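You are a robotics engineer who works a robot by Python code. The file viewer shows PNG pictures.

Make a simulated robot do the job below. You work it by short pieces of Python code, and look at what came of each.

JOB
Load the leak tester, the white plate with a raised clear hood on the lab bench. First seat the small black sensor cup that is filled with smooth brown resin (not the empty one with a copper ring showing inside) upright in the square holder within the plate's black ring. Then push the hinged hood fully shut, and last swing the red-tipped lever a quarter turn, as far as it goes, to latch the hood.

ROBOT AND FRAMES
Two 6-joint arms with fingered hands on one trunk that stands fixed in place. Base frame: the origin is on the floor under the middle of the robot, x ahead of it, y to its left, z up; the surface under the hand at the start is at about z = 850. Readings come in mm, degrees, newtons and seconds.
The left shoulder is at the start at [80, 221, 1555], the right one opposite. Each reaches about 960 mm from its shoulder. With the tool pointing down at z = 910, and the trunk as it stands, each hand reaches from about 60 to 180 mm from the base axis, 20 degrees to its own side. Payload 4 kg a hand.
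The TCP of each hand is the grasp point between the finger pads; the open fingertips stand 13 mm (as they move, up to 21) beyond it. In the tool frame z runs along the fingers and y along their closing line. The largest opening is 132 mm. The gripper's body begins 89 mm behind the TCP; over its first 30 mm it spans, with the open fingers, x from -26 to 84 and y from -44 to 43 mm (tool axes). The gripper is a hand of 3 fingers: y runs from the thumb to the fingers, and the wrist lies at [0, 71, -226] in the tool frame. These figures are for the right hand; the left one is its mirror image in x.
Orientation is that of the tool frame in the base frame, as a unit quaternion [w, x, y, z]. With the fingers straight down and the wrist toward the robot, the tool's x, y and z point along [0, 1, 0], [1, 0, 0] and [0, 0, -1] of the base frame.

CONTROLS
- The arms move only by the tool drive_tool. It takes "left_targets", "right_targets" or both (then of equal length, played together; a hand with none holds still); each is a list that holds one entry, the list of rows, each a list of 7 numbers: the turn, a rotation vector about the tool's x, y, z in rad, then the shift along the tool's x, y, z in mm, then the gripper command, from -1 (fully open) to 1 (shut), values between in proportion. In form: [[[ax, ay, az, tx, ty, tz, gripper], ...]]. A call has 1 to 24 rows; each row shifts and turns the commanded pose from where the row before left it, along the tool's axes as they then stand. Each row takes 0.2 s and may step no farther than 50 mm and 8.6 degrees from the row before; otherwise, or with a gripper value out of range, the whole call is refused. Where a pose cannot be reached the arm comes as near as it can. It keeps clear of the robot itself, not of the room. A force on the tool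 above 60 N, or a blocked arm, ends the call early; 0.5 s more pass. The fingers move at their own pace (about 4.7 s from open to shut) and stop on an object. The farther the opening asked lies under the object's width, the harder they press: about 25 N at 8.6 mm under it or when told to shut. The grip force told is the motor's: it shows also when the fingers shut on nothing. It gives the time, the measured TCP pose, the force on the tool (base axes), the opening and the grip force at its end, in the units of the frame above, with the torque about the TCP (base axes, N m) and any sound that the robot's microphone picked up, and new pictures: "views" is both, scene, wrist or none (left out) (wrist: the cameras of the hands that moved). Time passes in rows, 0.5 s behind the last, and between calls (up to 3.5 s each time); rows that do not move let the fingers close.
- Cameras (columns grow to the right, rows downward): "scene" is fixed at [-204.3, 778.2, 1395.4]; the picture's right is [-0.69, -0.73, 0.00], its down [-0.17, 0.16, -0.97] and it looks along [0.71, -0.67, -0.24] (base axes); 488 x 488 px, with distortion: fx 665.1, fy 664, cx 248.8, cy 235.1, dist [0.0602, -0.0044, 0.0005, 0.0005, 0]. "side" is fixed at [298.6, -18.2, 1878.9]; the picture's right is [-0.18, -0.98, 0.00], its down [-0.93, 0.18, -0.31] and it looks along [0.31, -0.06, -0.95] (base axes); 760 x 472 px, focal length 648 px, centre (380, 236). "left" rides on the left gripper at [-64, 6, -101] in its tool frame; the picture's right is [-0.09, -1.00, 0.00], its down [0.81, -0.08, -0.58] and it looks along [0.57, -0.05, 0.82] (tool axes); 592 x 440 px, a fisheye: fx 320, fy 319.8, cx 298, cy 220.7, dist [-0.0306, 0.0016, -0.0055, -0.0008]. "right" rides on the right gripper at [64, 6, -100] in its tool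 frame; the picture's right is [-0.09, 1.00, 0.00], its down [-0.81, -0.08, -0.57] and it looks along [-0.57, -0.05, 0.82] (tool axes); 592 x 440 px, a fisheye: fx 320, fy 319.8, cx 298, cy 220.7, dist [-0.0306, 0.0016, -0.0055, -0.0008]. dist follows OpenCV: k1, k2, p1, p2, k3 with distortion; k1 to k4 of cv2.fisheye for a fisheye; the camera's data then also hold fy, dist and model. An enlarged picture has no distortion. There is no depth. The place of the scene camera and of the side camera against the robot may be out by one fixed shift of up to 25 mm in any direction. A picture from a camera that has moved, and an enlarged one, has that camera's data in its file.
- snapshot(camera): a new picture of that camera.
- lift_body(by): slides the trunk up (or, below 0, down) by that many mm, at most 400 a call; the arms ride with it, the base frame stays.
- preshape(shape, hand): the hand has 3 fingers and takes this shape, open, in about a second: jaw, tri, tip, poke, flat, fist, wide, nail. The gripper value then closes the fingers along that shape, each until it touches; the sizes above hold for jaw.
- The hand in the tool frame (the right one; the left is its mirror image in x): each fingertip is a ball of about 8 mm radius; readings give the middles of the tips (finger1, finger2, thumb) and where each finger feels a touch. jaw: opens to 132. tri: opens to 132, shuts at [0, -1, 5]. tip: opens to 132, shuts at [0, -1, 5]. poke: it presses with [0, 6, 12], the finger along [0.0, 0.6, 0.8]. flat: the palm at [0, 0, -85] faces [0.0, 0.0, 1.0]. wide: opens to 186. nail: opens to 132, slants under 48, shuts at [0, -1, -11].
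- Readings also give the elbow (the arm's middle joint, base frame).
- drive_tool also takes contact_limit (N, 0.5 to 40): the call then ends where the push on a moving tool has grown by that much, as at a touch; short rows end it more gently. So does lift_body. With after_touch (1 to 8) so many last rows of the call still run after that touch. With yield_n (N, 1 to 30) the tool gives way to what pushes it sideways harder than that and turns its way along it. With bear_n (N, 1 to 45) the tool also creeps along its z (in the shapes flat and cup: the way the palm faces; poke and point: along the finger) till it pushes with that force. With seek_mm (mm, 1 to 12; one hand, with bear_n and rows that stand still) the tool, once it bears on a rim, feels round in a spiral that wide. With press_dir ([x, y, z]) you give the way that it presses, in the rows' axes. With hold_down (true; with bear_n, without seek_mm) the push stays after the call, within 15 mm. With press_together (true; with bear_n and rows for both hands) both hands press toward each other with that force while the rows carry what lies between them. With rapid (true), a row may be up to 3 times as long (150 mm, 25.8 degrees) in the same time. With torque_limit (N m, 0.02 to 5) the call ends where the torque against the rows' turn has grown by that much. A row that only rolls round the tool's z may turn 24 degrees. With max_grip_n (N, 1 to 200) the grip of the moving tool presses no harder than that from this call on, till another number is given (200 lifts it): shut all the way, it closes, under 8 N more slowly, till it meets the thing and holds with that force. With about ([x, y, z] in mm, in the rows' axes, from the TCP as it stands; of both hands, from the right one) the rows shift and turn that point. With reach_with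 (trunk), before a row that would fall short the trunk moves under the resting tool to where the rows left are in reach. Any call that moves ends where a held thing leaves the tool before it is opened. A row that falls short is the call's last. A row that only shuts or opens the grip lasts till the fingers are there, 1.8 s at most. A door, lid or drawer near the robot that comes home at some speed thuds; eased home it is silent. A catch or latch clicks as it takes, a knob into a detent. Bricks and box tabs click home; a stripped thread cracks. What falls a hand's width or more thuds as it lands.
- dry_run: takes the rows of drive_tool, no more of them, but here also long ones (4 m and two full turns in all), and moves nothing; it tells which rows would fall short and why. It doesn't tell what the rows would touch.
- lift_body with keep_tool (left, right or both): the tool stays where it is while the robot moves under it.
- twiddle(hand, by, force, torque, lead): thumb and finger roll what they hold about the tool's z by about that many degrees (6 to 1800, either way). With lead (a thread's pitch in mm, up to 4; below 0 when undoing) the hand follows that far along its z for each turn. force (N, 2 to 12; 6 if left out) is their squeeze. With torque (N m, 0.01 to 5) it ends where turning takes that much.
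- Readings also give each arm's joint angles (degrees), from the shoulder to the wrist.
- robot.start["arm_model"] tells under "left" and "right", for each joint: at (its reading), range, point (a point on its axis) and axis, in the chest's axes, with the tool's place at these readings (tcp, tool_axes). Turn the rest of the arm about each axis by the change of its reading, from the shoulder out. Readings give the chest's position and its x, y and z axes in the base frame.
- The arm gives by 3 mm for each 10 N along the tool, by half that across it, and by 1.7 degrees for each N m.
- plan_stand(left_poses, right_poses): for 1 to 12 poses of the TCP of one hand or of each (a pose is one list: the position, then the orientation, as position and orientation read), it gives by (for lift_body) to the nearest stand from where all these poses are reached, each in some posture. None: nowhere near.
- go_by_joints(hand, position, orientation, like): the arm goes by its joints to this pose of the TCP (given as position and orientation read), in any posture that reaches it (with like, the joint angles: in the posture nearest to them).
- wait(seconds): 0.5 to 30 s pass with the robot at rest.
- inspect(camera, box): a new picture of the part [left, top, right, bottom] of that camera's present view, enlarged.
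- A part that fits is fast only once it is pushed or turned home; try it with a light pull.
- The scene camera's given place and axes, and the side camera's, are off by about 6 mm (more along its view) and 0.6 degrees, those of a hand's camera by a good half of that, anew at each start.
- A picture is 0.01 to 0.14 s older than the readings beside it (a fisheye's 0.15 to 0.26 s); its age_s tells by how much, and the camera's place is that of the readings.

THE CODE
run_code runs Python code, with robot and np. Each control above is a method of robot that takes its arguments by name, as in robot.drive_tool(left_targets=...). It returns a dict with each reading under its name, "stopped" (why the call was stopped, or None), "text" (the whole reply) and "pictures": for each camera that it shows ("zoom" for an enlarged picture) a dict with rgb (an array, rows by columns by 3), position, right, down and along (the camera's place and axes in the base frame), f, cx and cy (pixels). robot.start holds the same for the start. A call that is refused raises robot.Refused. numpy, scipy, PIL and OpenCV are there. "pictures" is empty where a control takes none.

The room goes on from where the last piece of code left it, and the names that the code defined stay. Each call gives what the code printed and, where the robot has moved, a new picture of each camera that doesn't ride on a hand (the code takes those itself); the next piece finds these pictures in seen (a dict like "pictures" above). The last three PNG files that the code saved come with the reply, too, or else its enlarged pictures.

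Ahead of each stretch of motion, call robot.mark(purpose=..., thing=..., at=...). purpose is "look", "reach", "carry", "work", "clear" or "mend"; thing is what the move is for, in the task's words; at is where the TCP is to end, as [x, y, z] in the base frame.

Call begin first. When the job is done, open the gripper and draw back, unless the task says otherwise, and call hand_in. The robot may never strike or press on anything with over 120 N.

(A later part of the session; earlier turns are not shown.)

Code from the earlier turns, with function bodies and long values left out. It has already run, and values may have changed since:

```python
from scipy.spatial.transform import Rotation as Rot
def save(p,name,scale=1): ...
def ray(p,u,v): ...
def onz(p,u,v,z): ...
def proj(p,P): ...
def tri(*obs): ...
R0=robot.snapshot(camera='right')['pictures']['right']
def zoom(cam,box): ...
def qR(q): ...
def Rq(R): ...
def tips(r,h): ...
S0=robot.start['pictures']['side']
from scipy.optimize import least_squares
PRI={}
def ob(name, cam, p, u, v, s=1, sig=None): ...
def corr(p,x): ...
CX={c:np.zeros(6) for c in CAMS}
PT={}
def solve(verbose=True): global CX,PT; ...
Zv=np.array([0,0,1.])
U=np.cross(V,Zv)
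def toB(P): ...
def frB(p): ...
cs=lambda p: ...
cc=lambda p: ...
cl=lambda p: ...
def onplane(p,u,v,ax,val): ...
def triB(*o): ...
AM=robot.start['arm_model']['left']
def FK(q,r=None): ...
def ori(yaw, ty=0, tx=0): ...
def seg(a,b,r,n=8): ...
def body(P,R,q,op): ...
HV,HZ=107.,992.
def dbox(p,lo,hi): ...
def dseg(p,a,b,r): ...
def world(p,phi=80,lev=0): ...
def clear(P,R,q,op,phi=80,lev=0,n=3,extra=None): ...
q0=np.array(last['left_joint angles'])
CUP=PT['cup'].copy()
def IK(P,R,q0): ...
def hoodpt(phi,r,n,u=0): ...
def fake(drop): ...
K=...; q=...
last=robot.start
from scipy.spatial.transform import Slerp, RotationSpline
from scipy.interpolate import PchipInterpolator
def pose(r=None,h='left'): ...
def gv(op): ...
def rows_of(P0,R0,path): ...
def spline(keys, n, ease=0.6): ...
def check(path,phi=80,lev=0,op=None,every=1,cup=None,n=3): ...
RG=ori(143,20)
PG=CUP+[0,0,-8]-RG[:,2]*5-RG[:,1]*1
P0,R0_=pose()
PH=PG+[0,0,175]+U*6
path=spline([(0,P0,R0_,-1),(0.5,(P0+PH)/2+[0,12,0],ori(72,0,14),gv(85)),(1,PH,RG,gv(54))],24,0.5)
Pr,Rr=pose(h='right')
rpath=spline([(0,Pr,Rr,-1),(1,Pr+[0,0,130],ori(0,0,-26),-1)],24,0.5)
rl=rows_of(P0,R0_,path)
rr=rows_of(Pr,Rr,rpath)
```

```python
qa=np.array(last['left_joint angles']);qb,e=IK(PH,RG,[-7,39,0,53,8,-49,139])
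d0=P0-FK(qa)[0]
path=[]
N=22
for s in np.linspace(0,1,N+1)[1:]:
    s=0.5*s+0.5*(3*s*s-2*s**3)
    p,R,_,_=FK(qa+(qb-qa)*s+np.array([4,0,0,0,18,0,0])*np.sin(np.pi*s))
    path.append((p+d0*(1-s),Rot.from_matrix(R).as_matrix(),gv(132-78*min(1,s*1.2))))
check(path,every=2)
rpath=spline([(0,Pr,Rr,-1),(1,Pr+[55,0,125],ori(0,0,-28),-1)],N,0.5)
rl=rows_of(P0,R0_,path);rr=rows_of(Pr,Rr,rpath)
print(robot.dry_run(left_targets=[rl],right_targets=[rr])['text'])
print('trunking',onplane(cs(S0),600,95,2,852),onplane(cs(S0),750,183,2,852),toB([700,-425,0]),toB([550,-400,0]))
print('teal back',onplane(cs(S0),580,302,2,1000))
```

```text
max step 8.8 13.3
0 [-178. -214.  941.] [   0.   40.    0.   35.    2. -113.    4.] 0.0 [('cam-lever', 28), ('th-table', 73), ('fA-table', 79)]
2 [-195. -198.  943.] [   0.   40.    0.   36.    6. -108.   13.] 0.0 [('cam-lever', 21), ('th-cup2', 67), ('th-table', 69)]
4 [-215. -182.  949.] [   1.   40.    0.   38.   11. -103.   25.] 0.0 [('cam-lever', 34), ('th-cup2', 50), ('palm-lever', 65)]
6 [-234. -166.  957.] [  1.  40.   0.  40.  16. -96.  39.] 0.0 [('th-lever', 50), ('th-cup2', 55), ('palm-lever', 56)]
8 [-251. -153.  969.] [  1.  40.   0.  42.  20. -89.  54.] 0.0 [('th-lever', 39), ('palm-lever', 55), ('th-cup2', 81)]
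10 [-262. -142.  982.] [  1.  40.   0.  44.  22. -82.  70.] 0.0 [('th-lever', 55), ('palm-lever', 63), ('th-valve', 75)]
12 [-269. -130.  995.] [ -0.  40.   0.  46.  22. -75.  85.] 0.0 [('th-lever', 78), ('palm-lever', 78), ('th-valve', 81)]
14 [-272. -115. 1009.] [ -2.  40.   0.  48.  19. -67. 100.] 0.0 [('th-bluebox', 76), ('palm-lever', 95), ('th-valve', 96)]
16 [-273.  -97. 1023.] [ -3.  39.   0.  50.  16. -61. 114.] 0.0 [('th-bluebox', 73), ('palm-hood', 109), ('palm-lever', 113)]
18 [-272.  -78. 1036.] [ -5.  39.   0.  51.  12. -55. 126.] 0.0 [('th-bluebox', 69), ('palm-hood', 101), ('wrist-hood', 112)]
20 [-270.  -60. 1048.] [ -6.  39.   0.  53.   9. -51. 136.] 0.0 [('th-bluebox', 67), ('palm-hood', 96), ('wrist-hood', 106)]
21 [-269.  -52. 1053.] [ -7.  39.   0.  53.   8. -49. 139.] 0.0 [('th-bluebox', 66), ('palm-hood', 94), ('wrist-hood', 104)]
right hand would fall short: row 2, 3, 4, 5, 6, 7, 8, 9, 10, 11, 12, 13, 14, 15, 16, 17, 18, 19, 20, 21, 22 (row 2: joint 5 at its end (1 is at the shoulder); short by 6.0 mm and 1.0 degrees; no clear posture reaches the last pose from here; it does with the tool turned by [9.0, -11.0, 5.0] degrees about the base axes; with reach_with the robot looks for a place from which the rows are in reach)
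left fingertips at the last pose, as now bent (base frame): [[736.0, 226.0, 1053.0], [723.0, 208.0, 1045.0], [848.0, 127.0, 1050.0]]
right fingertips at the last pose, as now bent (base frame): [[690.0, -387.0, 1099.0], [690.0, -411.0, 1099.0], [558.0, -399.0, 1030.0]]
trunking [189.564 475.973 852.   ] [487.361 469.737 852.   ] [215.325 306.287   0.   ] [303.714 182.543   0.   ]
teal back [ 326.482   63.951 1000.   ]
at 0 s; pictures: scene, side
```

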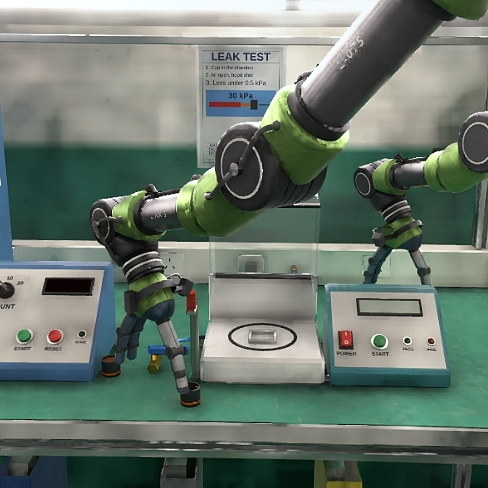

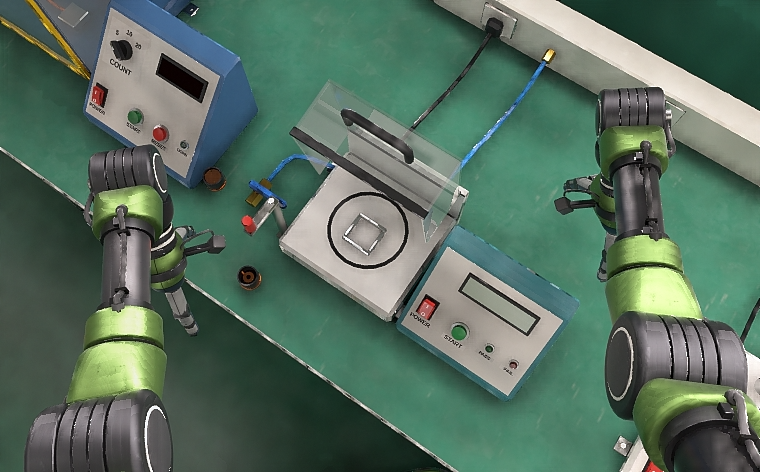

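```python
N=24;ss=np.linspace(0,1,N+1)[1:];ss=0.5*ss+0.5*(3*ss*ss-2*ss**3)
path=[]
for s in ss:
    p,R,_,_=FK(qa+(qb-qa)*s+np.array([5,0,0,0,18,0,0])*np.sin(np.pi*s))
    path.append((p+d0*(1-s),Rot.from_matrix(R).as_matrix(),gv(132-78*min(1,s*1.2))))
check(path,every=2)
AM=robot.start['arm_model']['right'];qr=np.array(last['right_joint angles']);dr=Pr-FK(qr)[0]
rpath=[]
for s in ss:
    p,R,_,_=FK(qr+np.array([0,9,0,3,0,0,0])*s+np.array([0,0,0,0,0,3,0])*min(1,4*s));rpath.append((p+dr,Rot.from_matrix(R).as_matrix(),-1))
AM=robot.start['arm_model']['left']
print(rpath[-1][0],toB(rpath[-1][0]))
rl=rows_of(P0,R0_,path);rr=rows_of(Pr,Rr,rpath)
print(robot.dry_run(left_targets=[rl],right_targets=[rr])['text'])
```

```text
max step 8.1 12.4
0 [-178. -215.  941.] [   0.   40.    0.   35.    2. -113.    3.] 0.0 [('cam-lever', 29), ('th-table', 74), ('fA-table', 78)]
2 [-195. -202.  943.] [   1.   40.    0.   36.    5. -109.   12.] 0.0 [('cam-lever', 23), ('th-table', 70), ('th-cup2', 71)]
4 [-214. -189.  947.] [   1.   40.    0.   37.   10. -104.   22.] 0.0 [('cam-lever', 33), ('th-cup2', 55), ('th-table', 69)]
6 [-234. -176.  955.] [  2.  40.   0.  39.  15. -98.  34.] 0.0 [('th-cup2', 55), ('cam-lever', 60), ('th-lever', 63)]
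8 [-252. -165.  964.] [  2.  40.   0.  41.  19. -92.  48.] 0.0 [('th-lever', 49), ('palm-lever', 63), ('th-cup2', 74)]
10 [-265. -155.  976.] [  2.  40.   0.  43.  21. -85.  62.] 0.0 [('th-lever', 54), ('palm-lever', 67), ('th-valve', 83)]
12 [-274. -144.  988.] [  1.  40.   0.  45.  22. -79.  77.] 0.0 [('th-lever', 74), ('palm-lever', 77), ('th-valve', 82)]
14 [-278. -132. 1000.] [  0.  40.   0.  47.  21. -72.  91.] 0.0 [('th-bluebox', 80), ('palm-lever', 90), ('th-valve', 92)]
16 [-279. -116. 1013.] [ -1.  39.   0.  49.  18. -65. 105.] 0.0 [('th-bluebox', 75), ('palm-lever', 104), ('th-valve', 105)]
18 [-277.  -97. 1026.] [ -3.  39.   0.  50.  15. -60. 117.] 0.0 [('th-bluebox', 73), ('palm-hood', 112), ('palm-lever', 119)]
20 [-274.  -78. 1038.] [ -5.  39.   0.  52.  12. -55. 128.] 0.0 [('th-bluebox', 70), ('palm-hood', 103), ('wrist-hood', 114)]
22 [-271.  -60. 1049.] [ -6.  39.   0.  53.   9. -51. 136.] 0.0 [('th-bluebox', 67), ('palm-hood', 96), ('wrist-hood', 106)]
23 [-269.  -52. 1053.] [ -7.  39.   0.  53.   8. -49. 139.] 0.0 [('th-bluebox', 66), ('palm-hood', 94), ('wrist-hood', 104)]
[ 679.536 -437.07  1047.264] [ 238.331  300.351 1047.264]
every row is in reach
left fingertips at the last pose, as now bent (base frame): [[736.0, 226.0, 1053.0], [723.0, 208.0, 1045.0], [848.0, 127.0, 1050.0]]
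right fingertips at the last pose, as now bent (base frame): [[751.0, -421.0, 1061.0], [751.0, -445.0, 1063.0], [606.0, -436.0, 1026.0]]
at 0 s; pictures: scene, side
```

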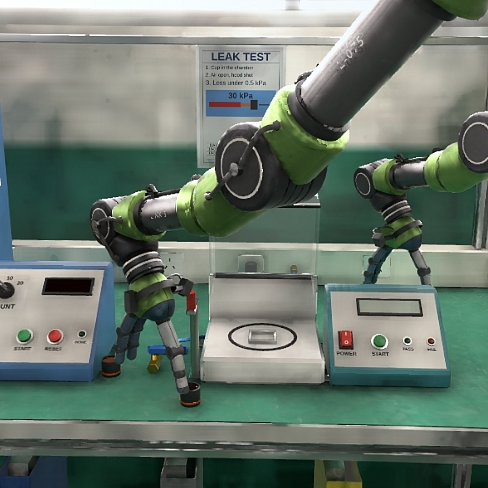

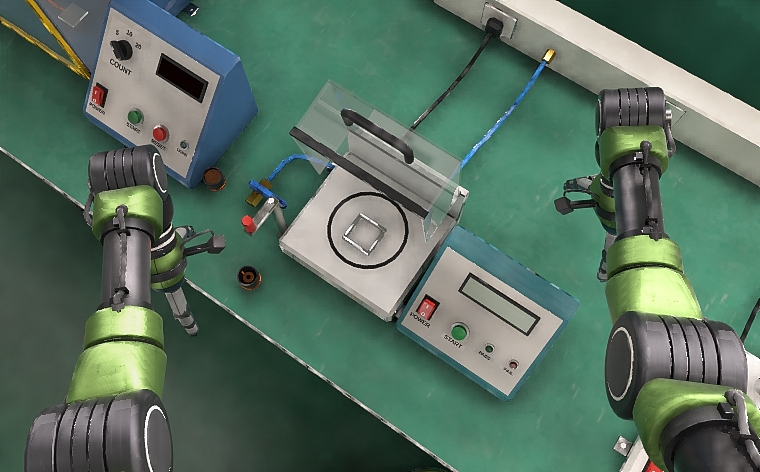

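```python
AM=robot.start['arm_model']['right'];rpath=[]
for s in ss:
    p,R,_,_=FK(qr+np.array([0,8,0,7,0,0,0])*s+np.array([0,0,0,0,0,3,0])*min(1,4*s));rpath.append((p+dr,Rot.from_matrix(R).as_matrix(),-1))
AM=robot.start['arm_model']['left']
rr=rows_of(Pr,Rr,rpath);print(toB(rpath[-1][0]))
t=robot.dry_run(left_targets=[rl],right_targets=[rr])['text'];print(t)
assert t.startswith('every row')
robot.mark(purpose='reach',thing='sensor cup filled with brown resin',at=[float(a) for a in PG])
last=robot.drive_tool(left_targets=[rl],right_targets=[rr],views='none')
print(last['text'],PH)
L1=robot.snapshot(camera='left')['pictures']['left'];save(L1,'l1.png',2);rd1=last
```

```text
[ 233.847  309.077 1060.053]
every row is in reach
left fingertips at the last pose, as now bent (base frame): [[736.0, 226.0, 1053.0], [723.0, 208.0, 1045.0], [848.0, 127.0, 1050.0]]
right fingertips at the last pose, as now bent (base frame): [[759.0, -424.0, 1077.0], [759.0, -448.0, 1079.0], [616.0, -439.0, 1035.0]]
time_s: 6.2
left_position: [787.1, 173.1, 1054.0]
left_orientation: [0.157, -0.438, 0.882, 0.077]
left_contact_force: [-0.1, 0.7, 0.7]
left_wrist_torque: [-0.01, -0.04, 0.01]
left_opening: 55.2
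left_gripper_force: 0.1
left_shape: jaw
left_fingertips: [[-12.4, 35.1, 4.8], [11.7, 35.0, 5.0], [-0.4, -36.7, 3.8]]
left_joint angles: [-6.4, 37.5, 0.0, 56.8, 7.7, -50.5, 139.3]
left_elbow: [336.8, 194.0, 1282.1]
right_position: [687.2, -437.5, 1059.6]
right_orientation: [0.138, 0.696, 0.702, 0.069]
right_contact_force: [0.8, -0.2, 0.0]
right_wrist_torque: [0.02, 0.01, 0.01]
right_opening: 131.7
right_gripper_force: 0.0
right_shape: jaw
right_fingertips: [[12.0, 73.9, 4.7], [-11.6, 74.2, 5.0], [-0.6, -75.1, 3.9]]
right_joint angles: [17.7, 44.5, 0.0, 49.1, -12.7, -113.6, -19.2]
right_elbow: [356.1, -309.3, 1313.4]
left joints allow a turn about the tool's z of: [60.0, -20.0]
right joints allow a turn about the tool's z of: [190.0, -150.0]
trunk travel left (down, up): [-808.0, 32.0]
chest position: [5.7, -0.5, 1554.9]
chest axes: [[1.0, 0.0, -0.0037], [0.0, 1.0, 0.0007], [0.0037, -0.0007, 1.0]] [ 789.245  171.262 1053.289]
at 6 s; pictures: scene, side, l1.png
```

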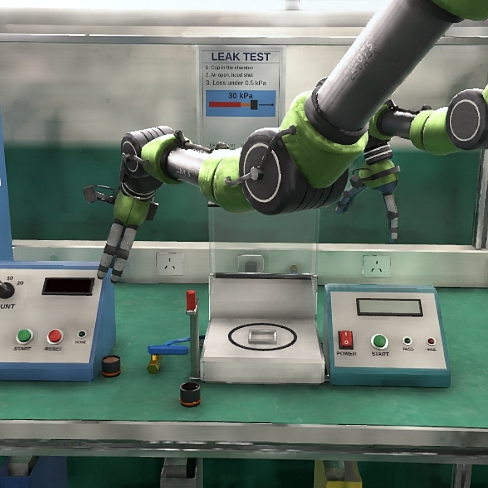

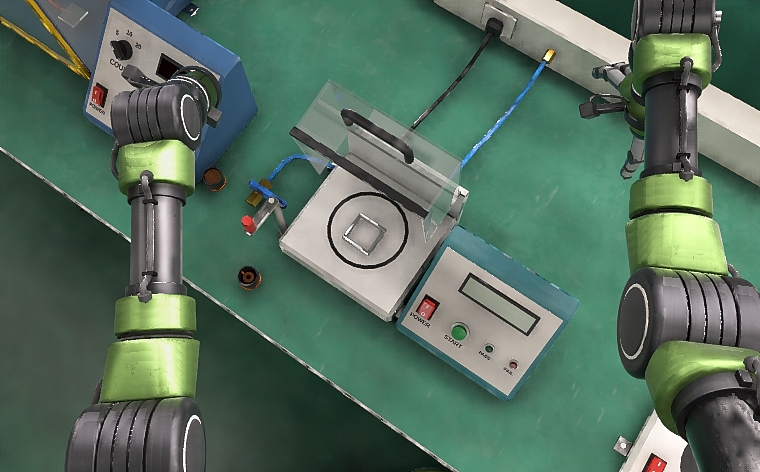

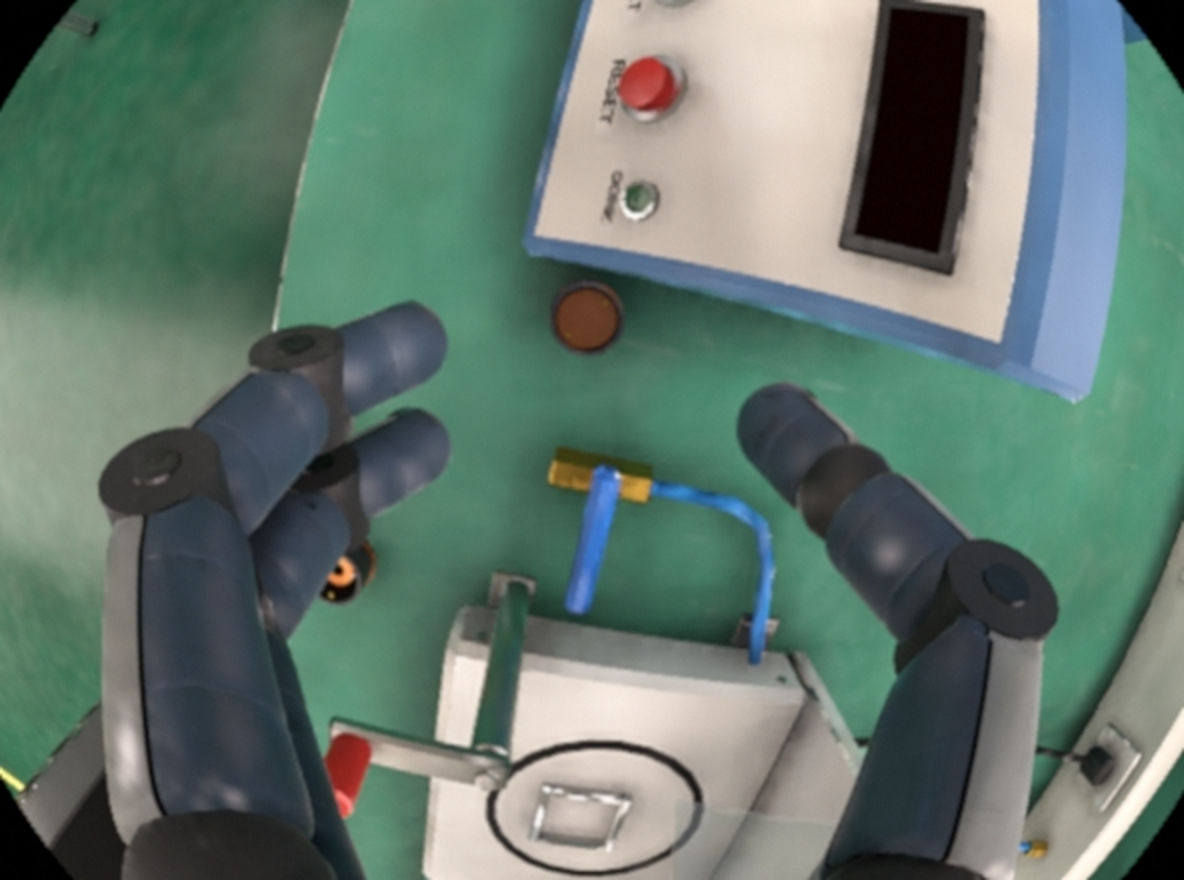

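```python
t1=tips(last,'left')
for i,n in enumerate(['f1','f2','th']): PRI['l1'+n]=(t1[i],1.2)
Ci=zoom('scene',[70,215,152,297]);save(Ci,'ci.png',2);print(proj(cc(Ci),t1)*2)
for n in ['cup','panBR','panTR','dispBR','bolt','h0','h1','h2','h3','plFL','plBL']: print(n,proj(cl(L1),PT[n])*2)
print(proj(cl(L1),t1)*2)
print('trunking',onplane(R0,530,265,2,852),onplane(R0,425,340,2,852))
R1=robot.snapshot(camera='right')['pictures']['right'];save(R1,'r1.png',2)
Sh=zoom('side',[560,340,760,472]);save(Sh,'sh.png')
```

```text
[[367.663 714.982]
 [529.217 766.13 ]
 [494.096 591.832]]
cup [[587.218 317.092]]
panBR [[534.743 233.617]]
panTR [[993.554 344.405]]
dispBR [[850.965 234.843]]
bolt [[482.009 777.111]]
h0 [[625.373 797.333]]
h1 [[605.692 847.124]]
h2 [[527.66  838.281]]
h3 [[541.288 786.477]]
plFL [[452.981 653.293]]
plBL [[798.688 701.715]]
[[405.444 335.471]
 [413.573 440.91 ]
 [772.936 422.428]]
trunking [231.133 465.821 852.   ] [379.935 463.721 852.   ]
at 6 s; pictures: ci.png, r1.png, sh.png
```

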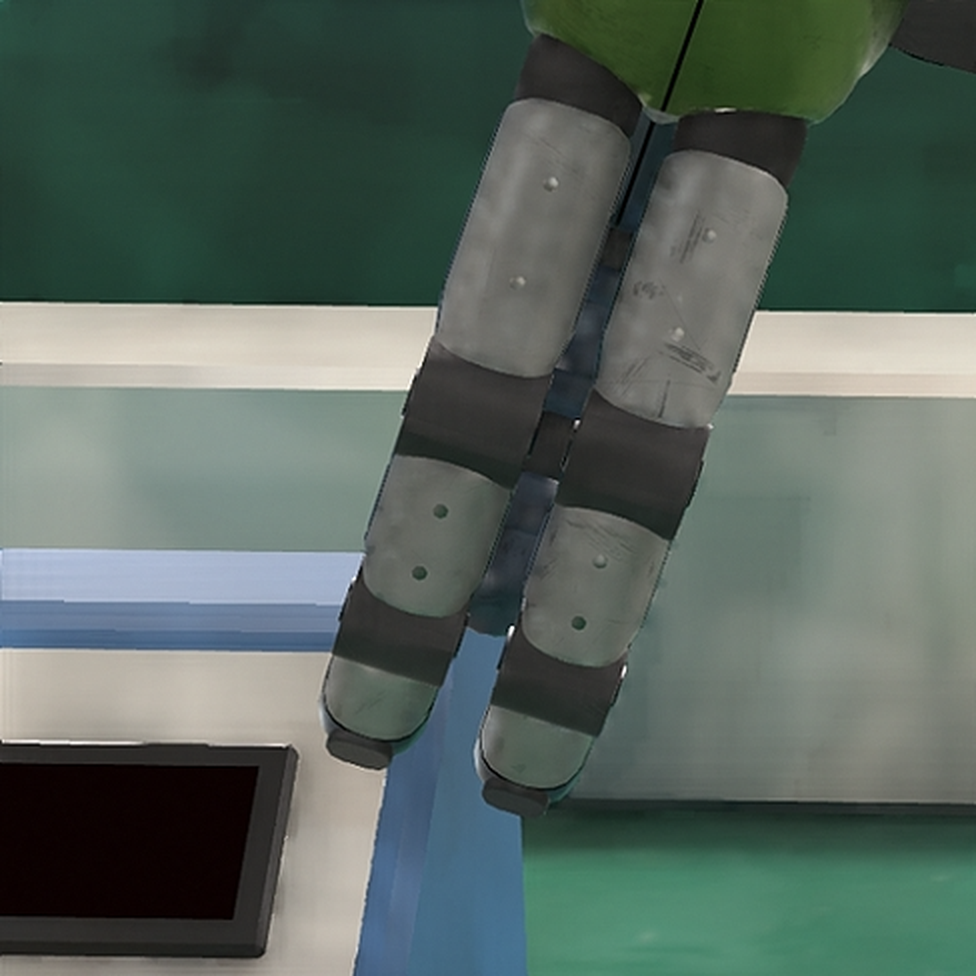

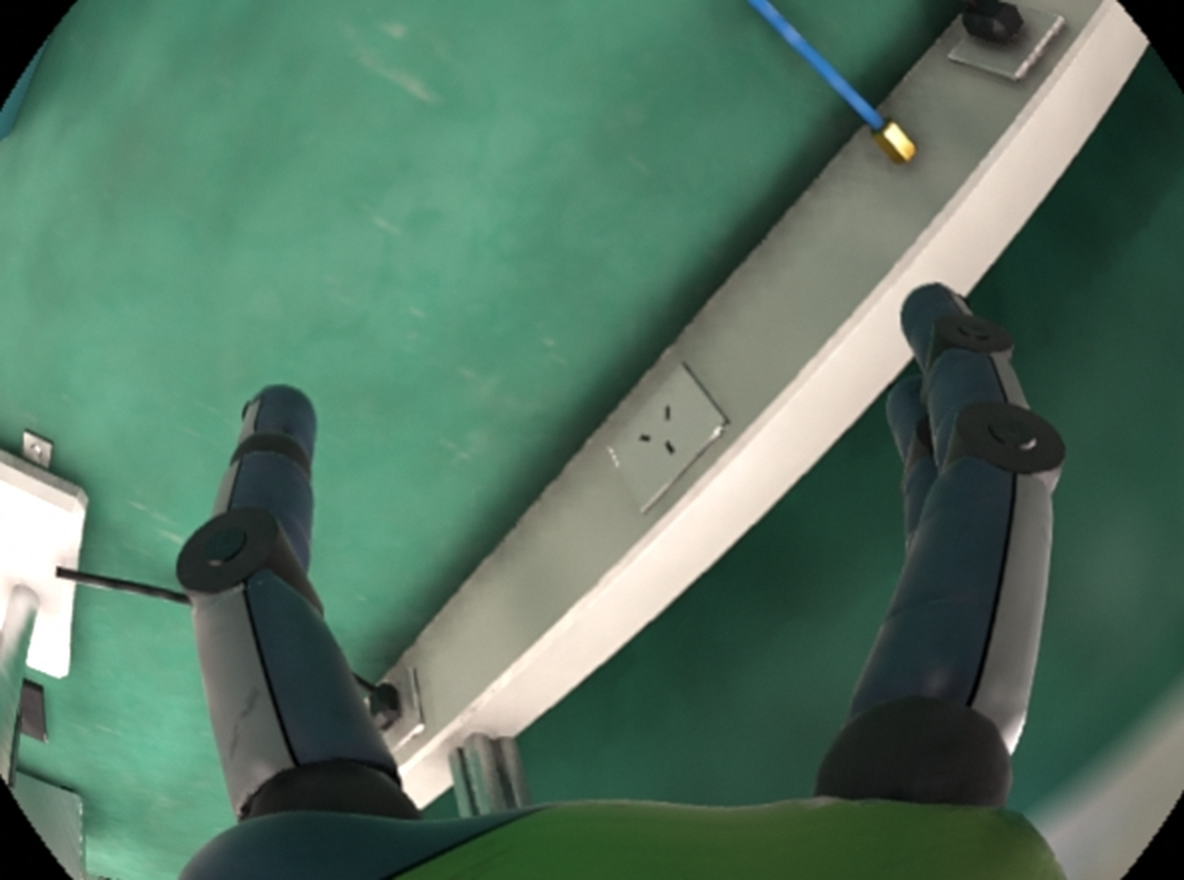

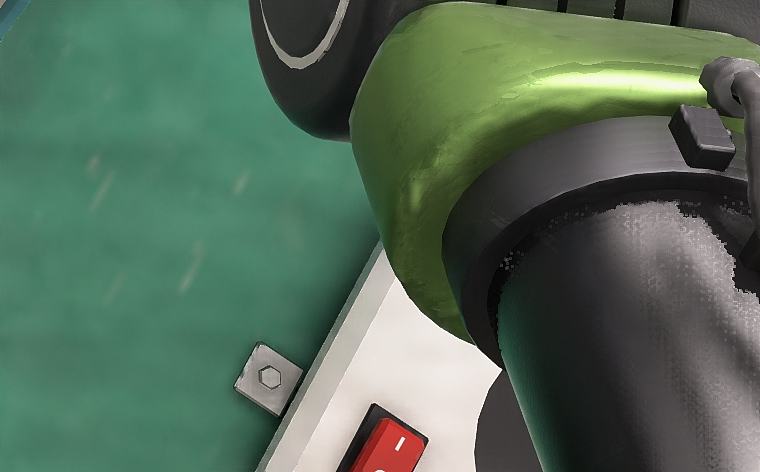

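```python
cr=lambda p:corr(p,CX['right'])
print('pole',tri((cr(R0),94,338),(cr(R1),11,298)),'stage',onz(cr(R0),15,280,885),'base corner',onz(cr(R1),43,250,885))
ob('l1f1','scene',Ci,377,703,2);ob('l1f2','scene',Ci,533,752,2);ob('l1th','scene',Ci,497,581,2,.001)
ob('l1f1','left',L1,406,342,2,.008);ob('l1f2','left',L1,415,445,2,.008);ob('l1th','left',L1,778,425,2,.008)
for n,uv in dict(cup=(587,317),panBR=(536,235),panTR=(1001,344),dispBR=(855,235),bolt=(486,778),h0=(631,796),h1=(610,849),h2=(530,839),h3=(545,786),plFL=(456,654)).items(): ob(n,'left',L1,*uv,2,.003)
solve(False)
for n in ['cup','panBR','h0','h1','h2','h3','bolt','red']: print(n,toB(PT[n]).round(1))
for n in PRI: print(n,(PT[n]-PRI[n][0]).round(1))
```

```text
pole (array([ 282.8, -622.5,  870.3]), [0.8, 0.8]) stage [ 228.323 -505.092  885.   ] base corner [ 422.103 -548.436  885.   ]
scene [-4.  -3.   7.9] [-0.26  0.25 -0.25]
side [  0.6 -14.8  -9.9] [-0.01 -0.04 -0.12]
left [ 0.3 -0.8  2.6] [ 0.03 -0.12  0.13]
right [-0.2  4.  -5.8] [-0.07 -0.01  0.02]
shift [10.3 -2.9  4.3] cost 22.9
cup [-276.9  -53.5  881.1]
panBR [-308.6  -84.   887. ]
h0 [-26.   25.5 908.1]
h1 [ 25.3  25.5 908.8]
h2 [ 25.6 -23.9 909.1]
h3 [-26.1 -24.  908.8]
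bolt [-122.6  -59.6 1002.6]
red [-122.1 -109.4 1030.4]
l0f1 [ 0.5  0.  -0.3]
r0f1 [ 0.1  0.  -0.4]
l0f2 [ 0.6 -0.5  0.4]
r0f2 [-0.3  0.3 -0.6]
l0th [-0.5  0.2 -1. ]
r0th [ 0.8  0.3 -0.9]
l1f1 [-0.4 -0.8  0.7]
l1f2 [ 0.1 -0.4  1. ]
l1th [-0.1 -0.1  0.4]
at 6 s; pictures: none, as the robot has not moved
```

```python
robot.mark(purpose='reach',thing='sensor cup filled with brown resin',at=[float(a) for a in PG])
last=robot.lift_body(by=-130);print(last['text']);rd2=last
L2=robot.snapshot(camera='left')['pictures']['left'];save(L2,'l2.png',2)
for n in ['cup','panBR','pinA']: print(n,proj(cl(L2),PT[n])*2)
print(toB(tips(last,'left')))
```

```text
time_s: 8.6
left_position: [786.3, 171.0, 925.3]
left_orientation: [0.157, -0.438, 0.882, 0.077]
left_contact_force: [-0.2, -0.5, -0.3]
left_wrist_torque: [-0.02, 0.02, -0.02]
left_opening: 55.2
left_gripper_force: 0.0
left_shape: jaw
left_fingertips: [[-12.4, 35.1, 4.8], [11.7, 35.0, 5.0], [-0.4, -36.7, 3.8]]
left_joint angles: [-6.4, 37.6, 0.0, 56.7, 7.7, -50.6, 139.3]
left_elbow: [336.1, 190.9, 1149.8]
right_position: [687.2, -436.1, 930.6]
right_orientation: [0.139, 0.696, 0.701, 0.073]
right_contact_force: [-0.9, 0.3, 0.4]
right_wrist_torque: [-0.01, -0.02, 0.0]
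right_opening: 131.7
right_gripper_force: 0.2
right_shape: jaw
right_fingertips: [[12.0, 73.9, 4.7], [-11.6, 74.2, 5.0], [-0.6, -75.1, 3.9]]
right_joint angles: [17.8, 44.4, 0.0, 49.5, -12.4, -113.7, -19.4]
right_elbow: [359.0, -312.4, 1183.5]
trunk travel left (down, up): [-678.0, 162.0]
chest position: [4.6, -1.0, 1424.5]
chest axes: [[1.0, 0.0, -0.0036], [0.0, 1.0, 0.0007], [0.0036, -0.0007, 1.0]]
cup [[594.588 345.756]]
panBR [[498.33  194.044]]
pinA [[626.705 315.391]]
[[-275.541  -90.705  925.003]
 [-253.208  -87.53   916.518]
 [-273.784  -17.988  921.933]]
at 9 s; pictures: scene, side, l2.png
```

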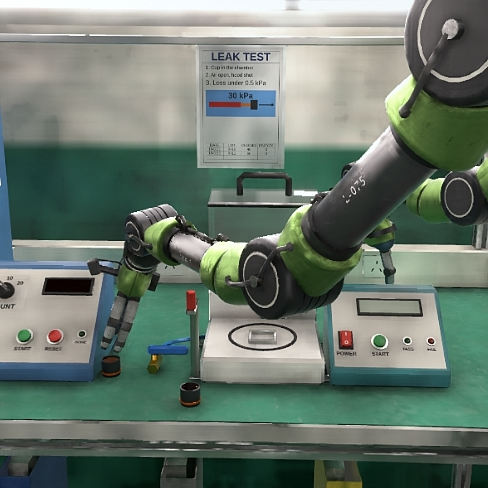

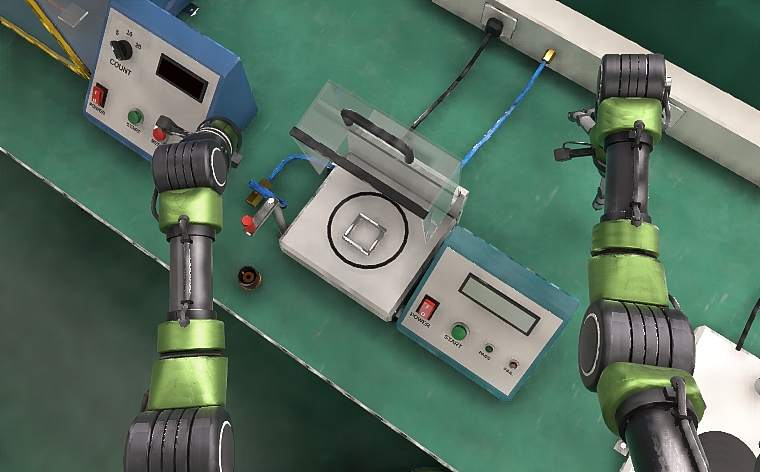

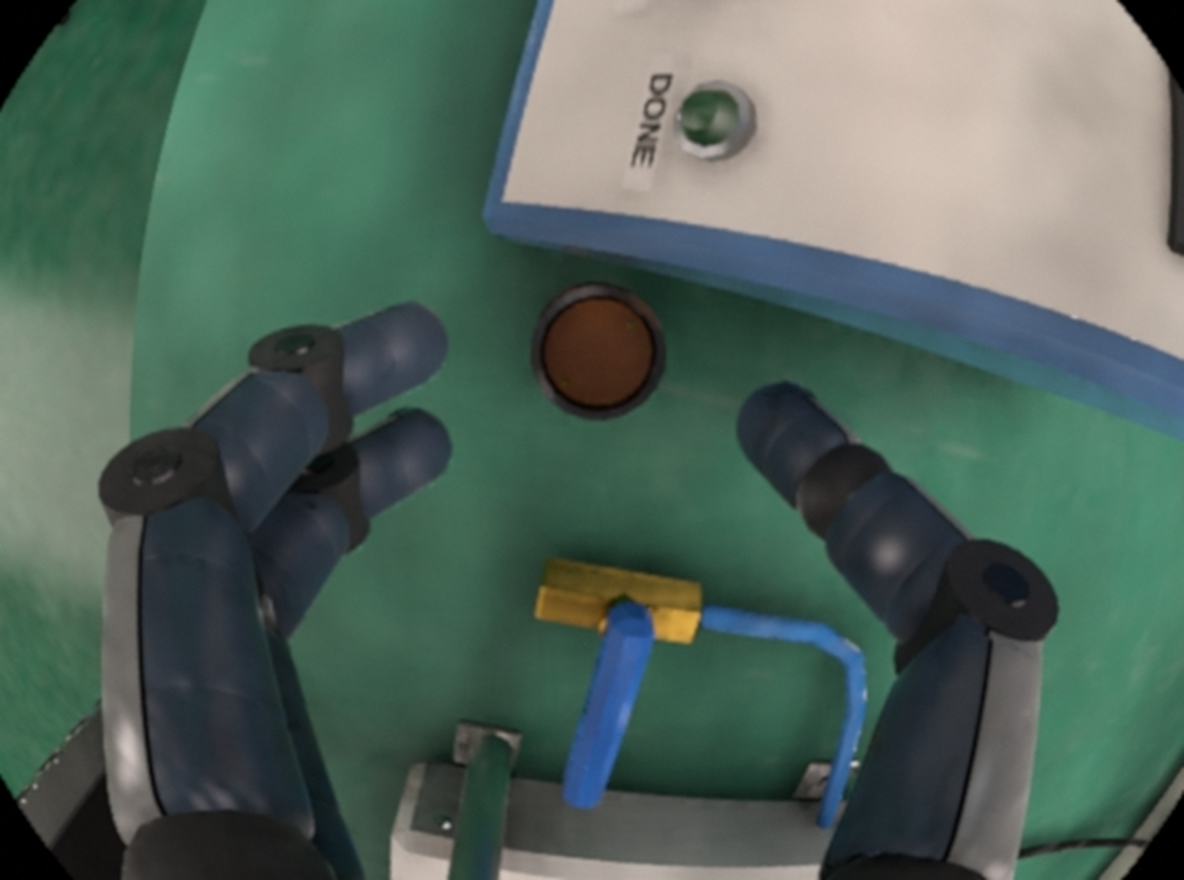

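```python
Cj=zoom('scene',[195,150,335,290]);save(Cj,'cj.png',2)
c_near=onz(cl(L2),598.5/2,351/2,881.3);print(toB(c_near))
CUP=0.7*c_near+0.3*PT['cup']
PG=CUP+[0,0,-8.5]-RG[:,2]*4.5-RG[:,1]*0.5+RG[:,0]*0.3
P0,R0_=pose()
path=spline([(0,P0,R0_,gv(54)),(0.5,PG+[0,0,22]+U*1.0,RG,gv(54)),(1,PG,RG,gv(54))],8,0.6)
check(path,every=3,n=6)
robot.mark(purpose='reach',thing='sensor cup filled with brown resin',at=[float(a) for a in PG])
last=robot.drive_tool(left_targets=[rows_of(P0,R0_,path)],contact_limit=6,views='none')
def rep(r=None):
    r=r or last
    print('\n'.join(l for l in r['text'].split('\n') if not l.startswith(('right','chest a','trunk','left_shape','left_elbow'))));print('stopped',r['stopped'],'B',toB(r['left_position']).round(1))
rep();print(PG,toB(tips(last,'left')))
L3=robot.snapshot(camera='left')['pictures']['left'];save(L3,'l3.png',2);print(proj(cl(L3),CUP)*2)
Ck=zoom('scene',[75,320,157,402]);save(Ck,'ck.png',2)
```

```text
[-275.837  -52.329  881.3  ]
max step 0.1 8.0
0 [-268.  -54.  921.] [ -6.  39.   0.  53.   8. -49. 139.] 0.0 [('th-bluebox', 16), ('fA-bluebox', 27), ('fB-valve', 41), ('fB-bluebox', 41), ('fB-table', 52), ('th-valve', 53)]
3 [-273.  -52.  899.] [ -6.  41.   0.  46.   9. -44. 138.] 0.0 [('th-bluebox', 11), ('fA-bluebox', 12), ('fB-table', 30), ('fB-bluebox', 32), ('th-table', 34), ('fB-valve', 37)]
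6 [-274.  -52.  880.] [ -6.  42.   0.  41.  10. -40. 137.] 0.0 [('fA-bluebox', 9), ('th-bluebox', 10), ('fB-table', 11), ('th-table', 15), ('fA-table', 19), ('fB-bluebox', 31)]
7 [-274.  -52.  877.] [ -6.  42.   0.  40.  10. -39. 137.] 0.0 [('fB-table', 8), ('fA-bluebox', 9), ('th-bluebox', 10), ('th-table', 12), ('fA-table', 16), ('wrist-lever', 29)]
time_s: 11.1
left_position: [793.6, 175.1, 876.1]
left_orientation: [0.152, -0.442, 0.881, 0.076]
left_contact_force: [-0.6, 0.8, -0.5]
left_wrist_torque: [0.02, -0.02, -0.02]
left_opening: 55.2
left_gripper_force: 0.1
left_fingertips: [[-12.4, 35.1, 4.8], [11.7, 35.0, 5.0], [-0.4, -36.7, 3.8]]
left_joint angles: [-6.0, 41.2, 0.0, 42.5, 9.5, -40.4, 137.3]
left joints allow a turn about the tool's z of: [30.0, -20.0]
chest position: [4.9, -1.0, 1424.5]
stopped None B [-275.2  -51.9  876.1]
[792.993 174.612 876.854] [[-283.292  -88.511  875.714]
 [-260.901  -85.147  867.455]
 [-282.113  -15.781  872.67 ]]
[[589.285 420.211]]
at 11 s; pictures: scene, side, cj.png, l3.png, ck.png
```

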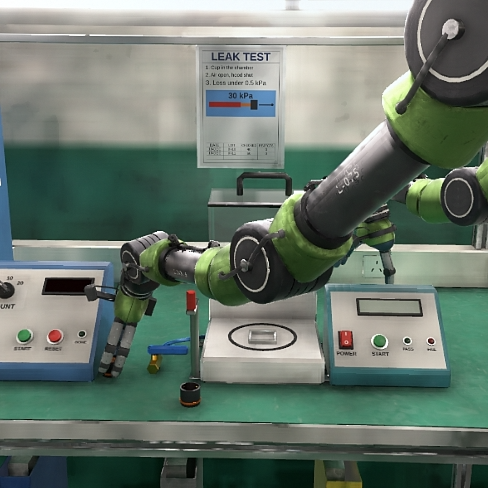

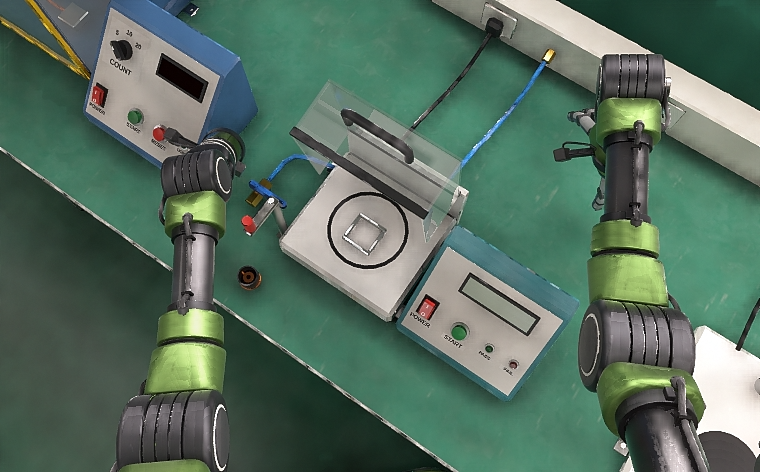

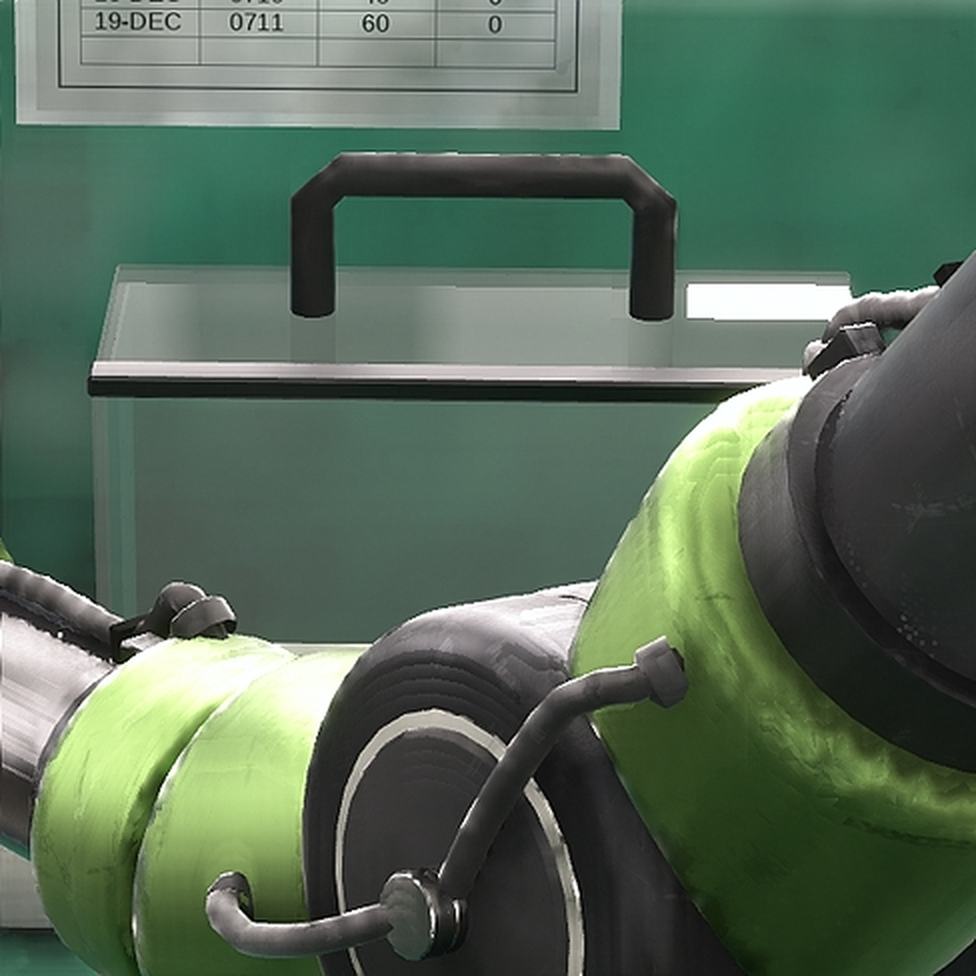

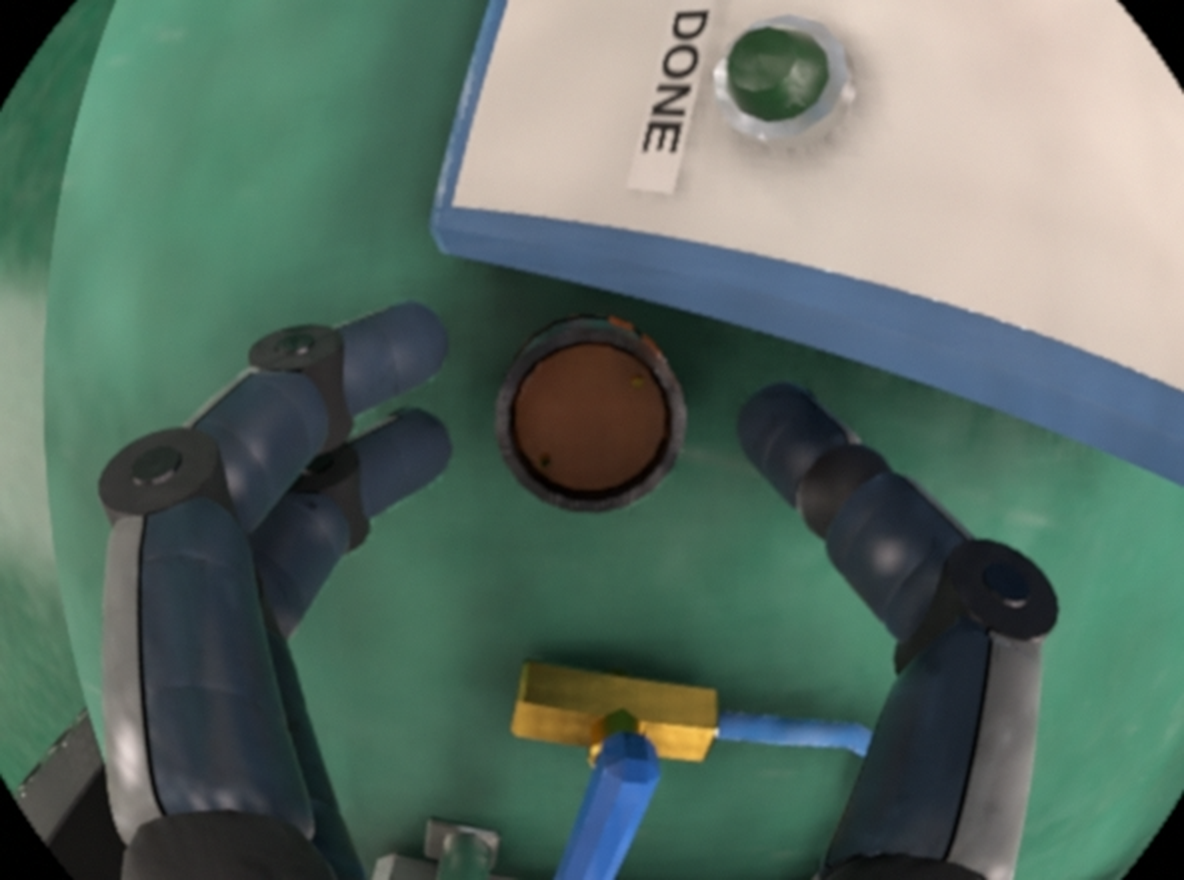

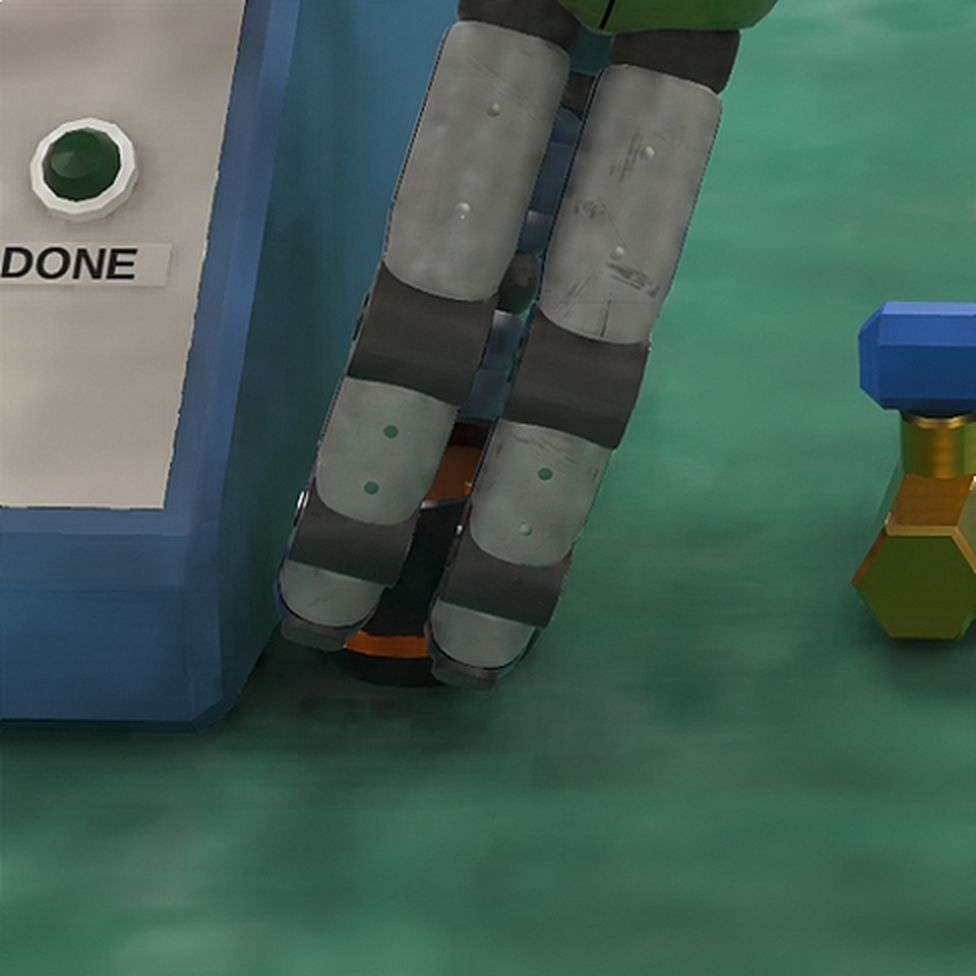

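```python
P0,R0_=pose();d=R0_.T@(Zv*1.2+U*0.5)
robot.mark(purpose='reach',thing='sensor cup filled with brown resin',at=[float(a) for a in PG])
last=robot.drive_tool(left_targets=[[[0,0,0,*map(float,d),gv(46)],[0,0,0,0,0,0,1],[0,0,0,0,0,0,1]]],max_grip_n=9,views='none')
rep();print(toB(tips(last,'left')));rdG=last
L4=robot.snapshot(camera='left')['pictures']['left'];save(L4,'l4.png',2);print(proj(cl(L4),CUP)*2)
Ck=zoom('scene',[75,320,157,402]);save(Ck,'ck.png',2)
```

```text
time_s: 13.2
left_position: [792.9, 173.6, 877.8]
left_orientation: [0.152, -0.442, 0.881, 0.077]
left_contact_force: [-0.1, -0.5, -0.3]
left_mean force: [-0.11, -0.48, -0.19]
left_wrist_torque: [-0.02, 0.0, -0.03]
left_opening: 29.4
left_gripper_force: 9.3
left_fingertips: [[-12.0, 23.9, 4.7], [11.7, 24.3, 5.8], [0.0, -21.6, 3.6]]
left_touch: [[-9.3, 17.7, 3.6], [9.7, 17.5, 4.5], [-1.1, -14.2, 4.5]]
left_joint angles: [-6.0, 41.0, 0.0, 42.9, 9.4, -40.6, 137.4]
left joints allow a turn about the tool's z of: [30.0, -20.0]
chest position: [5.0, -1.1, 1424.4]
stopped None B [-273.6  -51.3  877.8]
[[-282.936  -76.807  877.432]
 [-261.151  -74.045  868.441]
 [-277.952  -30.102  874.381]]
[[587.873 422.401]]
at 13 s; pictures: scene, side, l4.png, ck.png
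```

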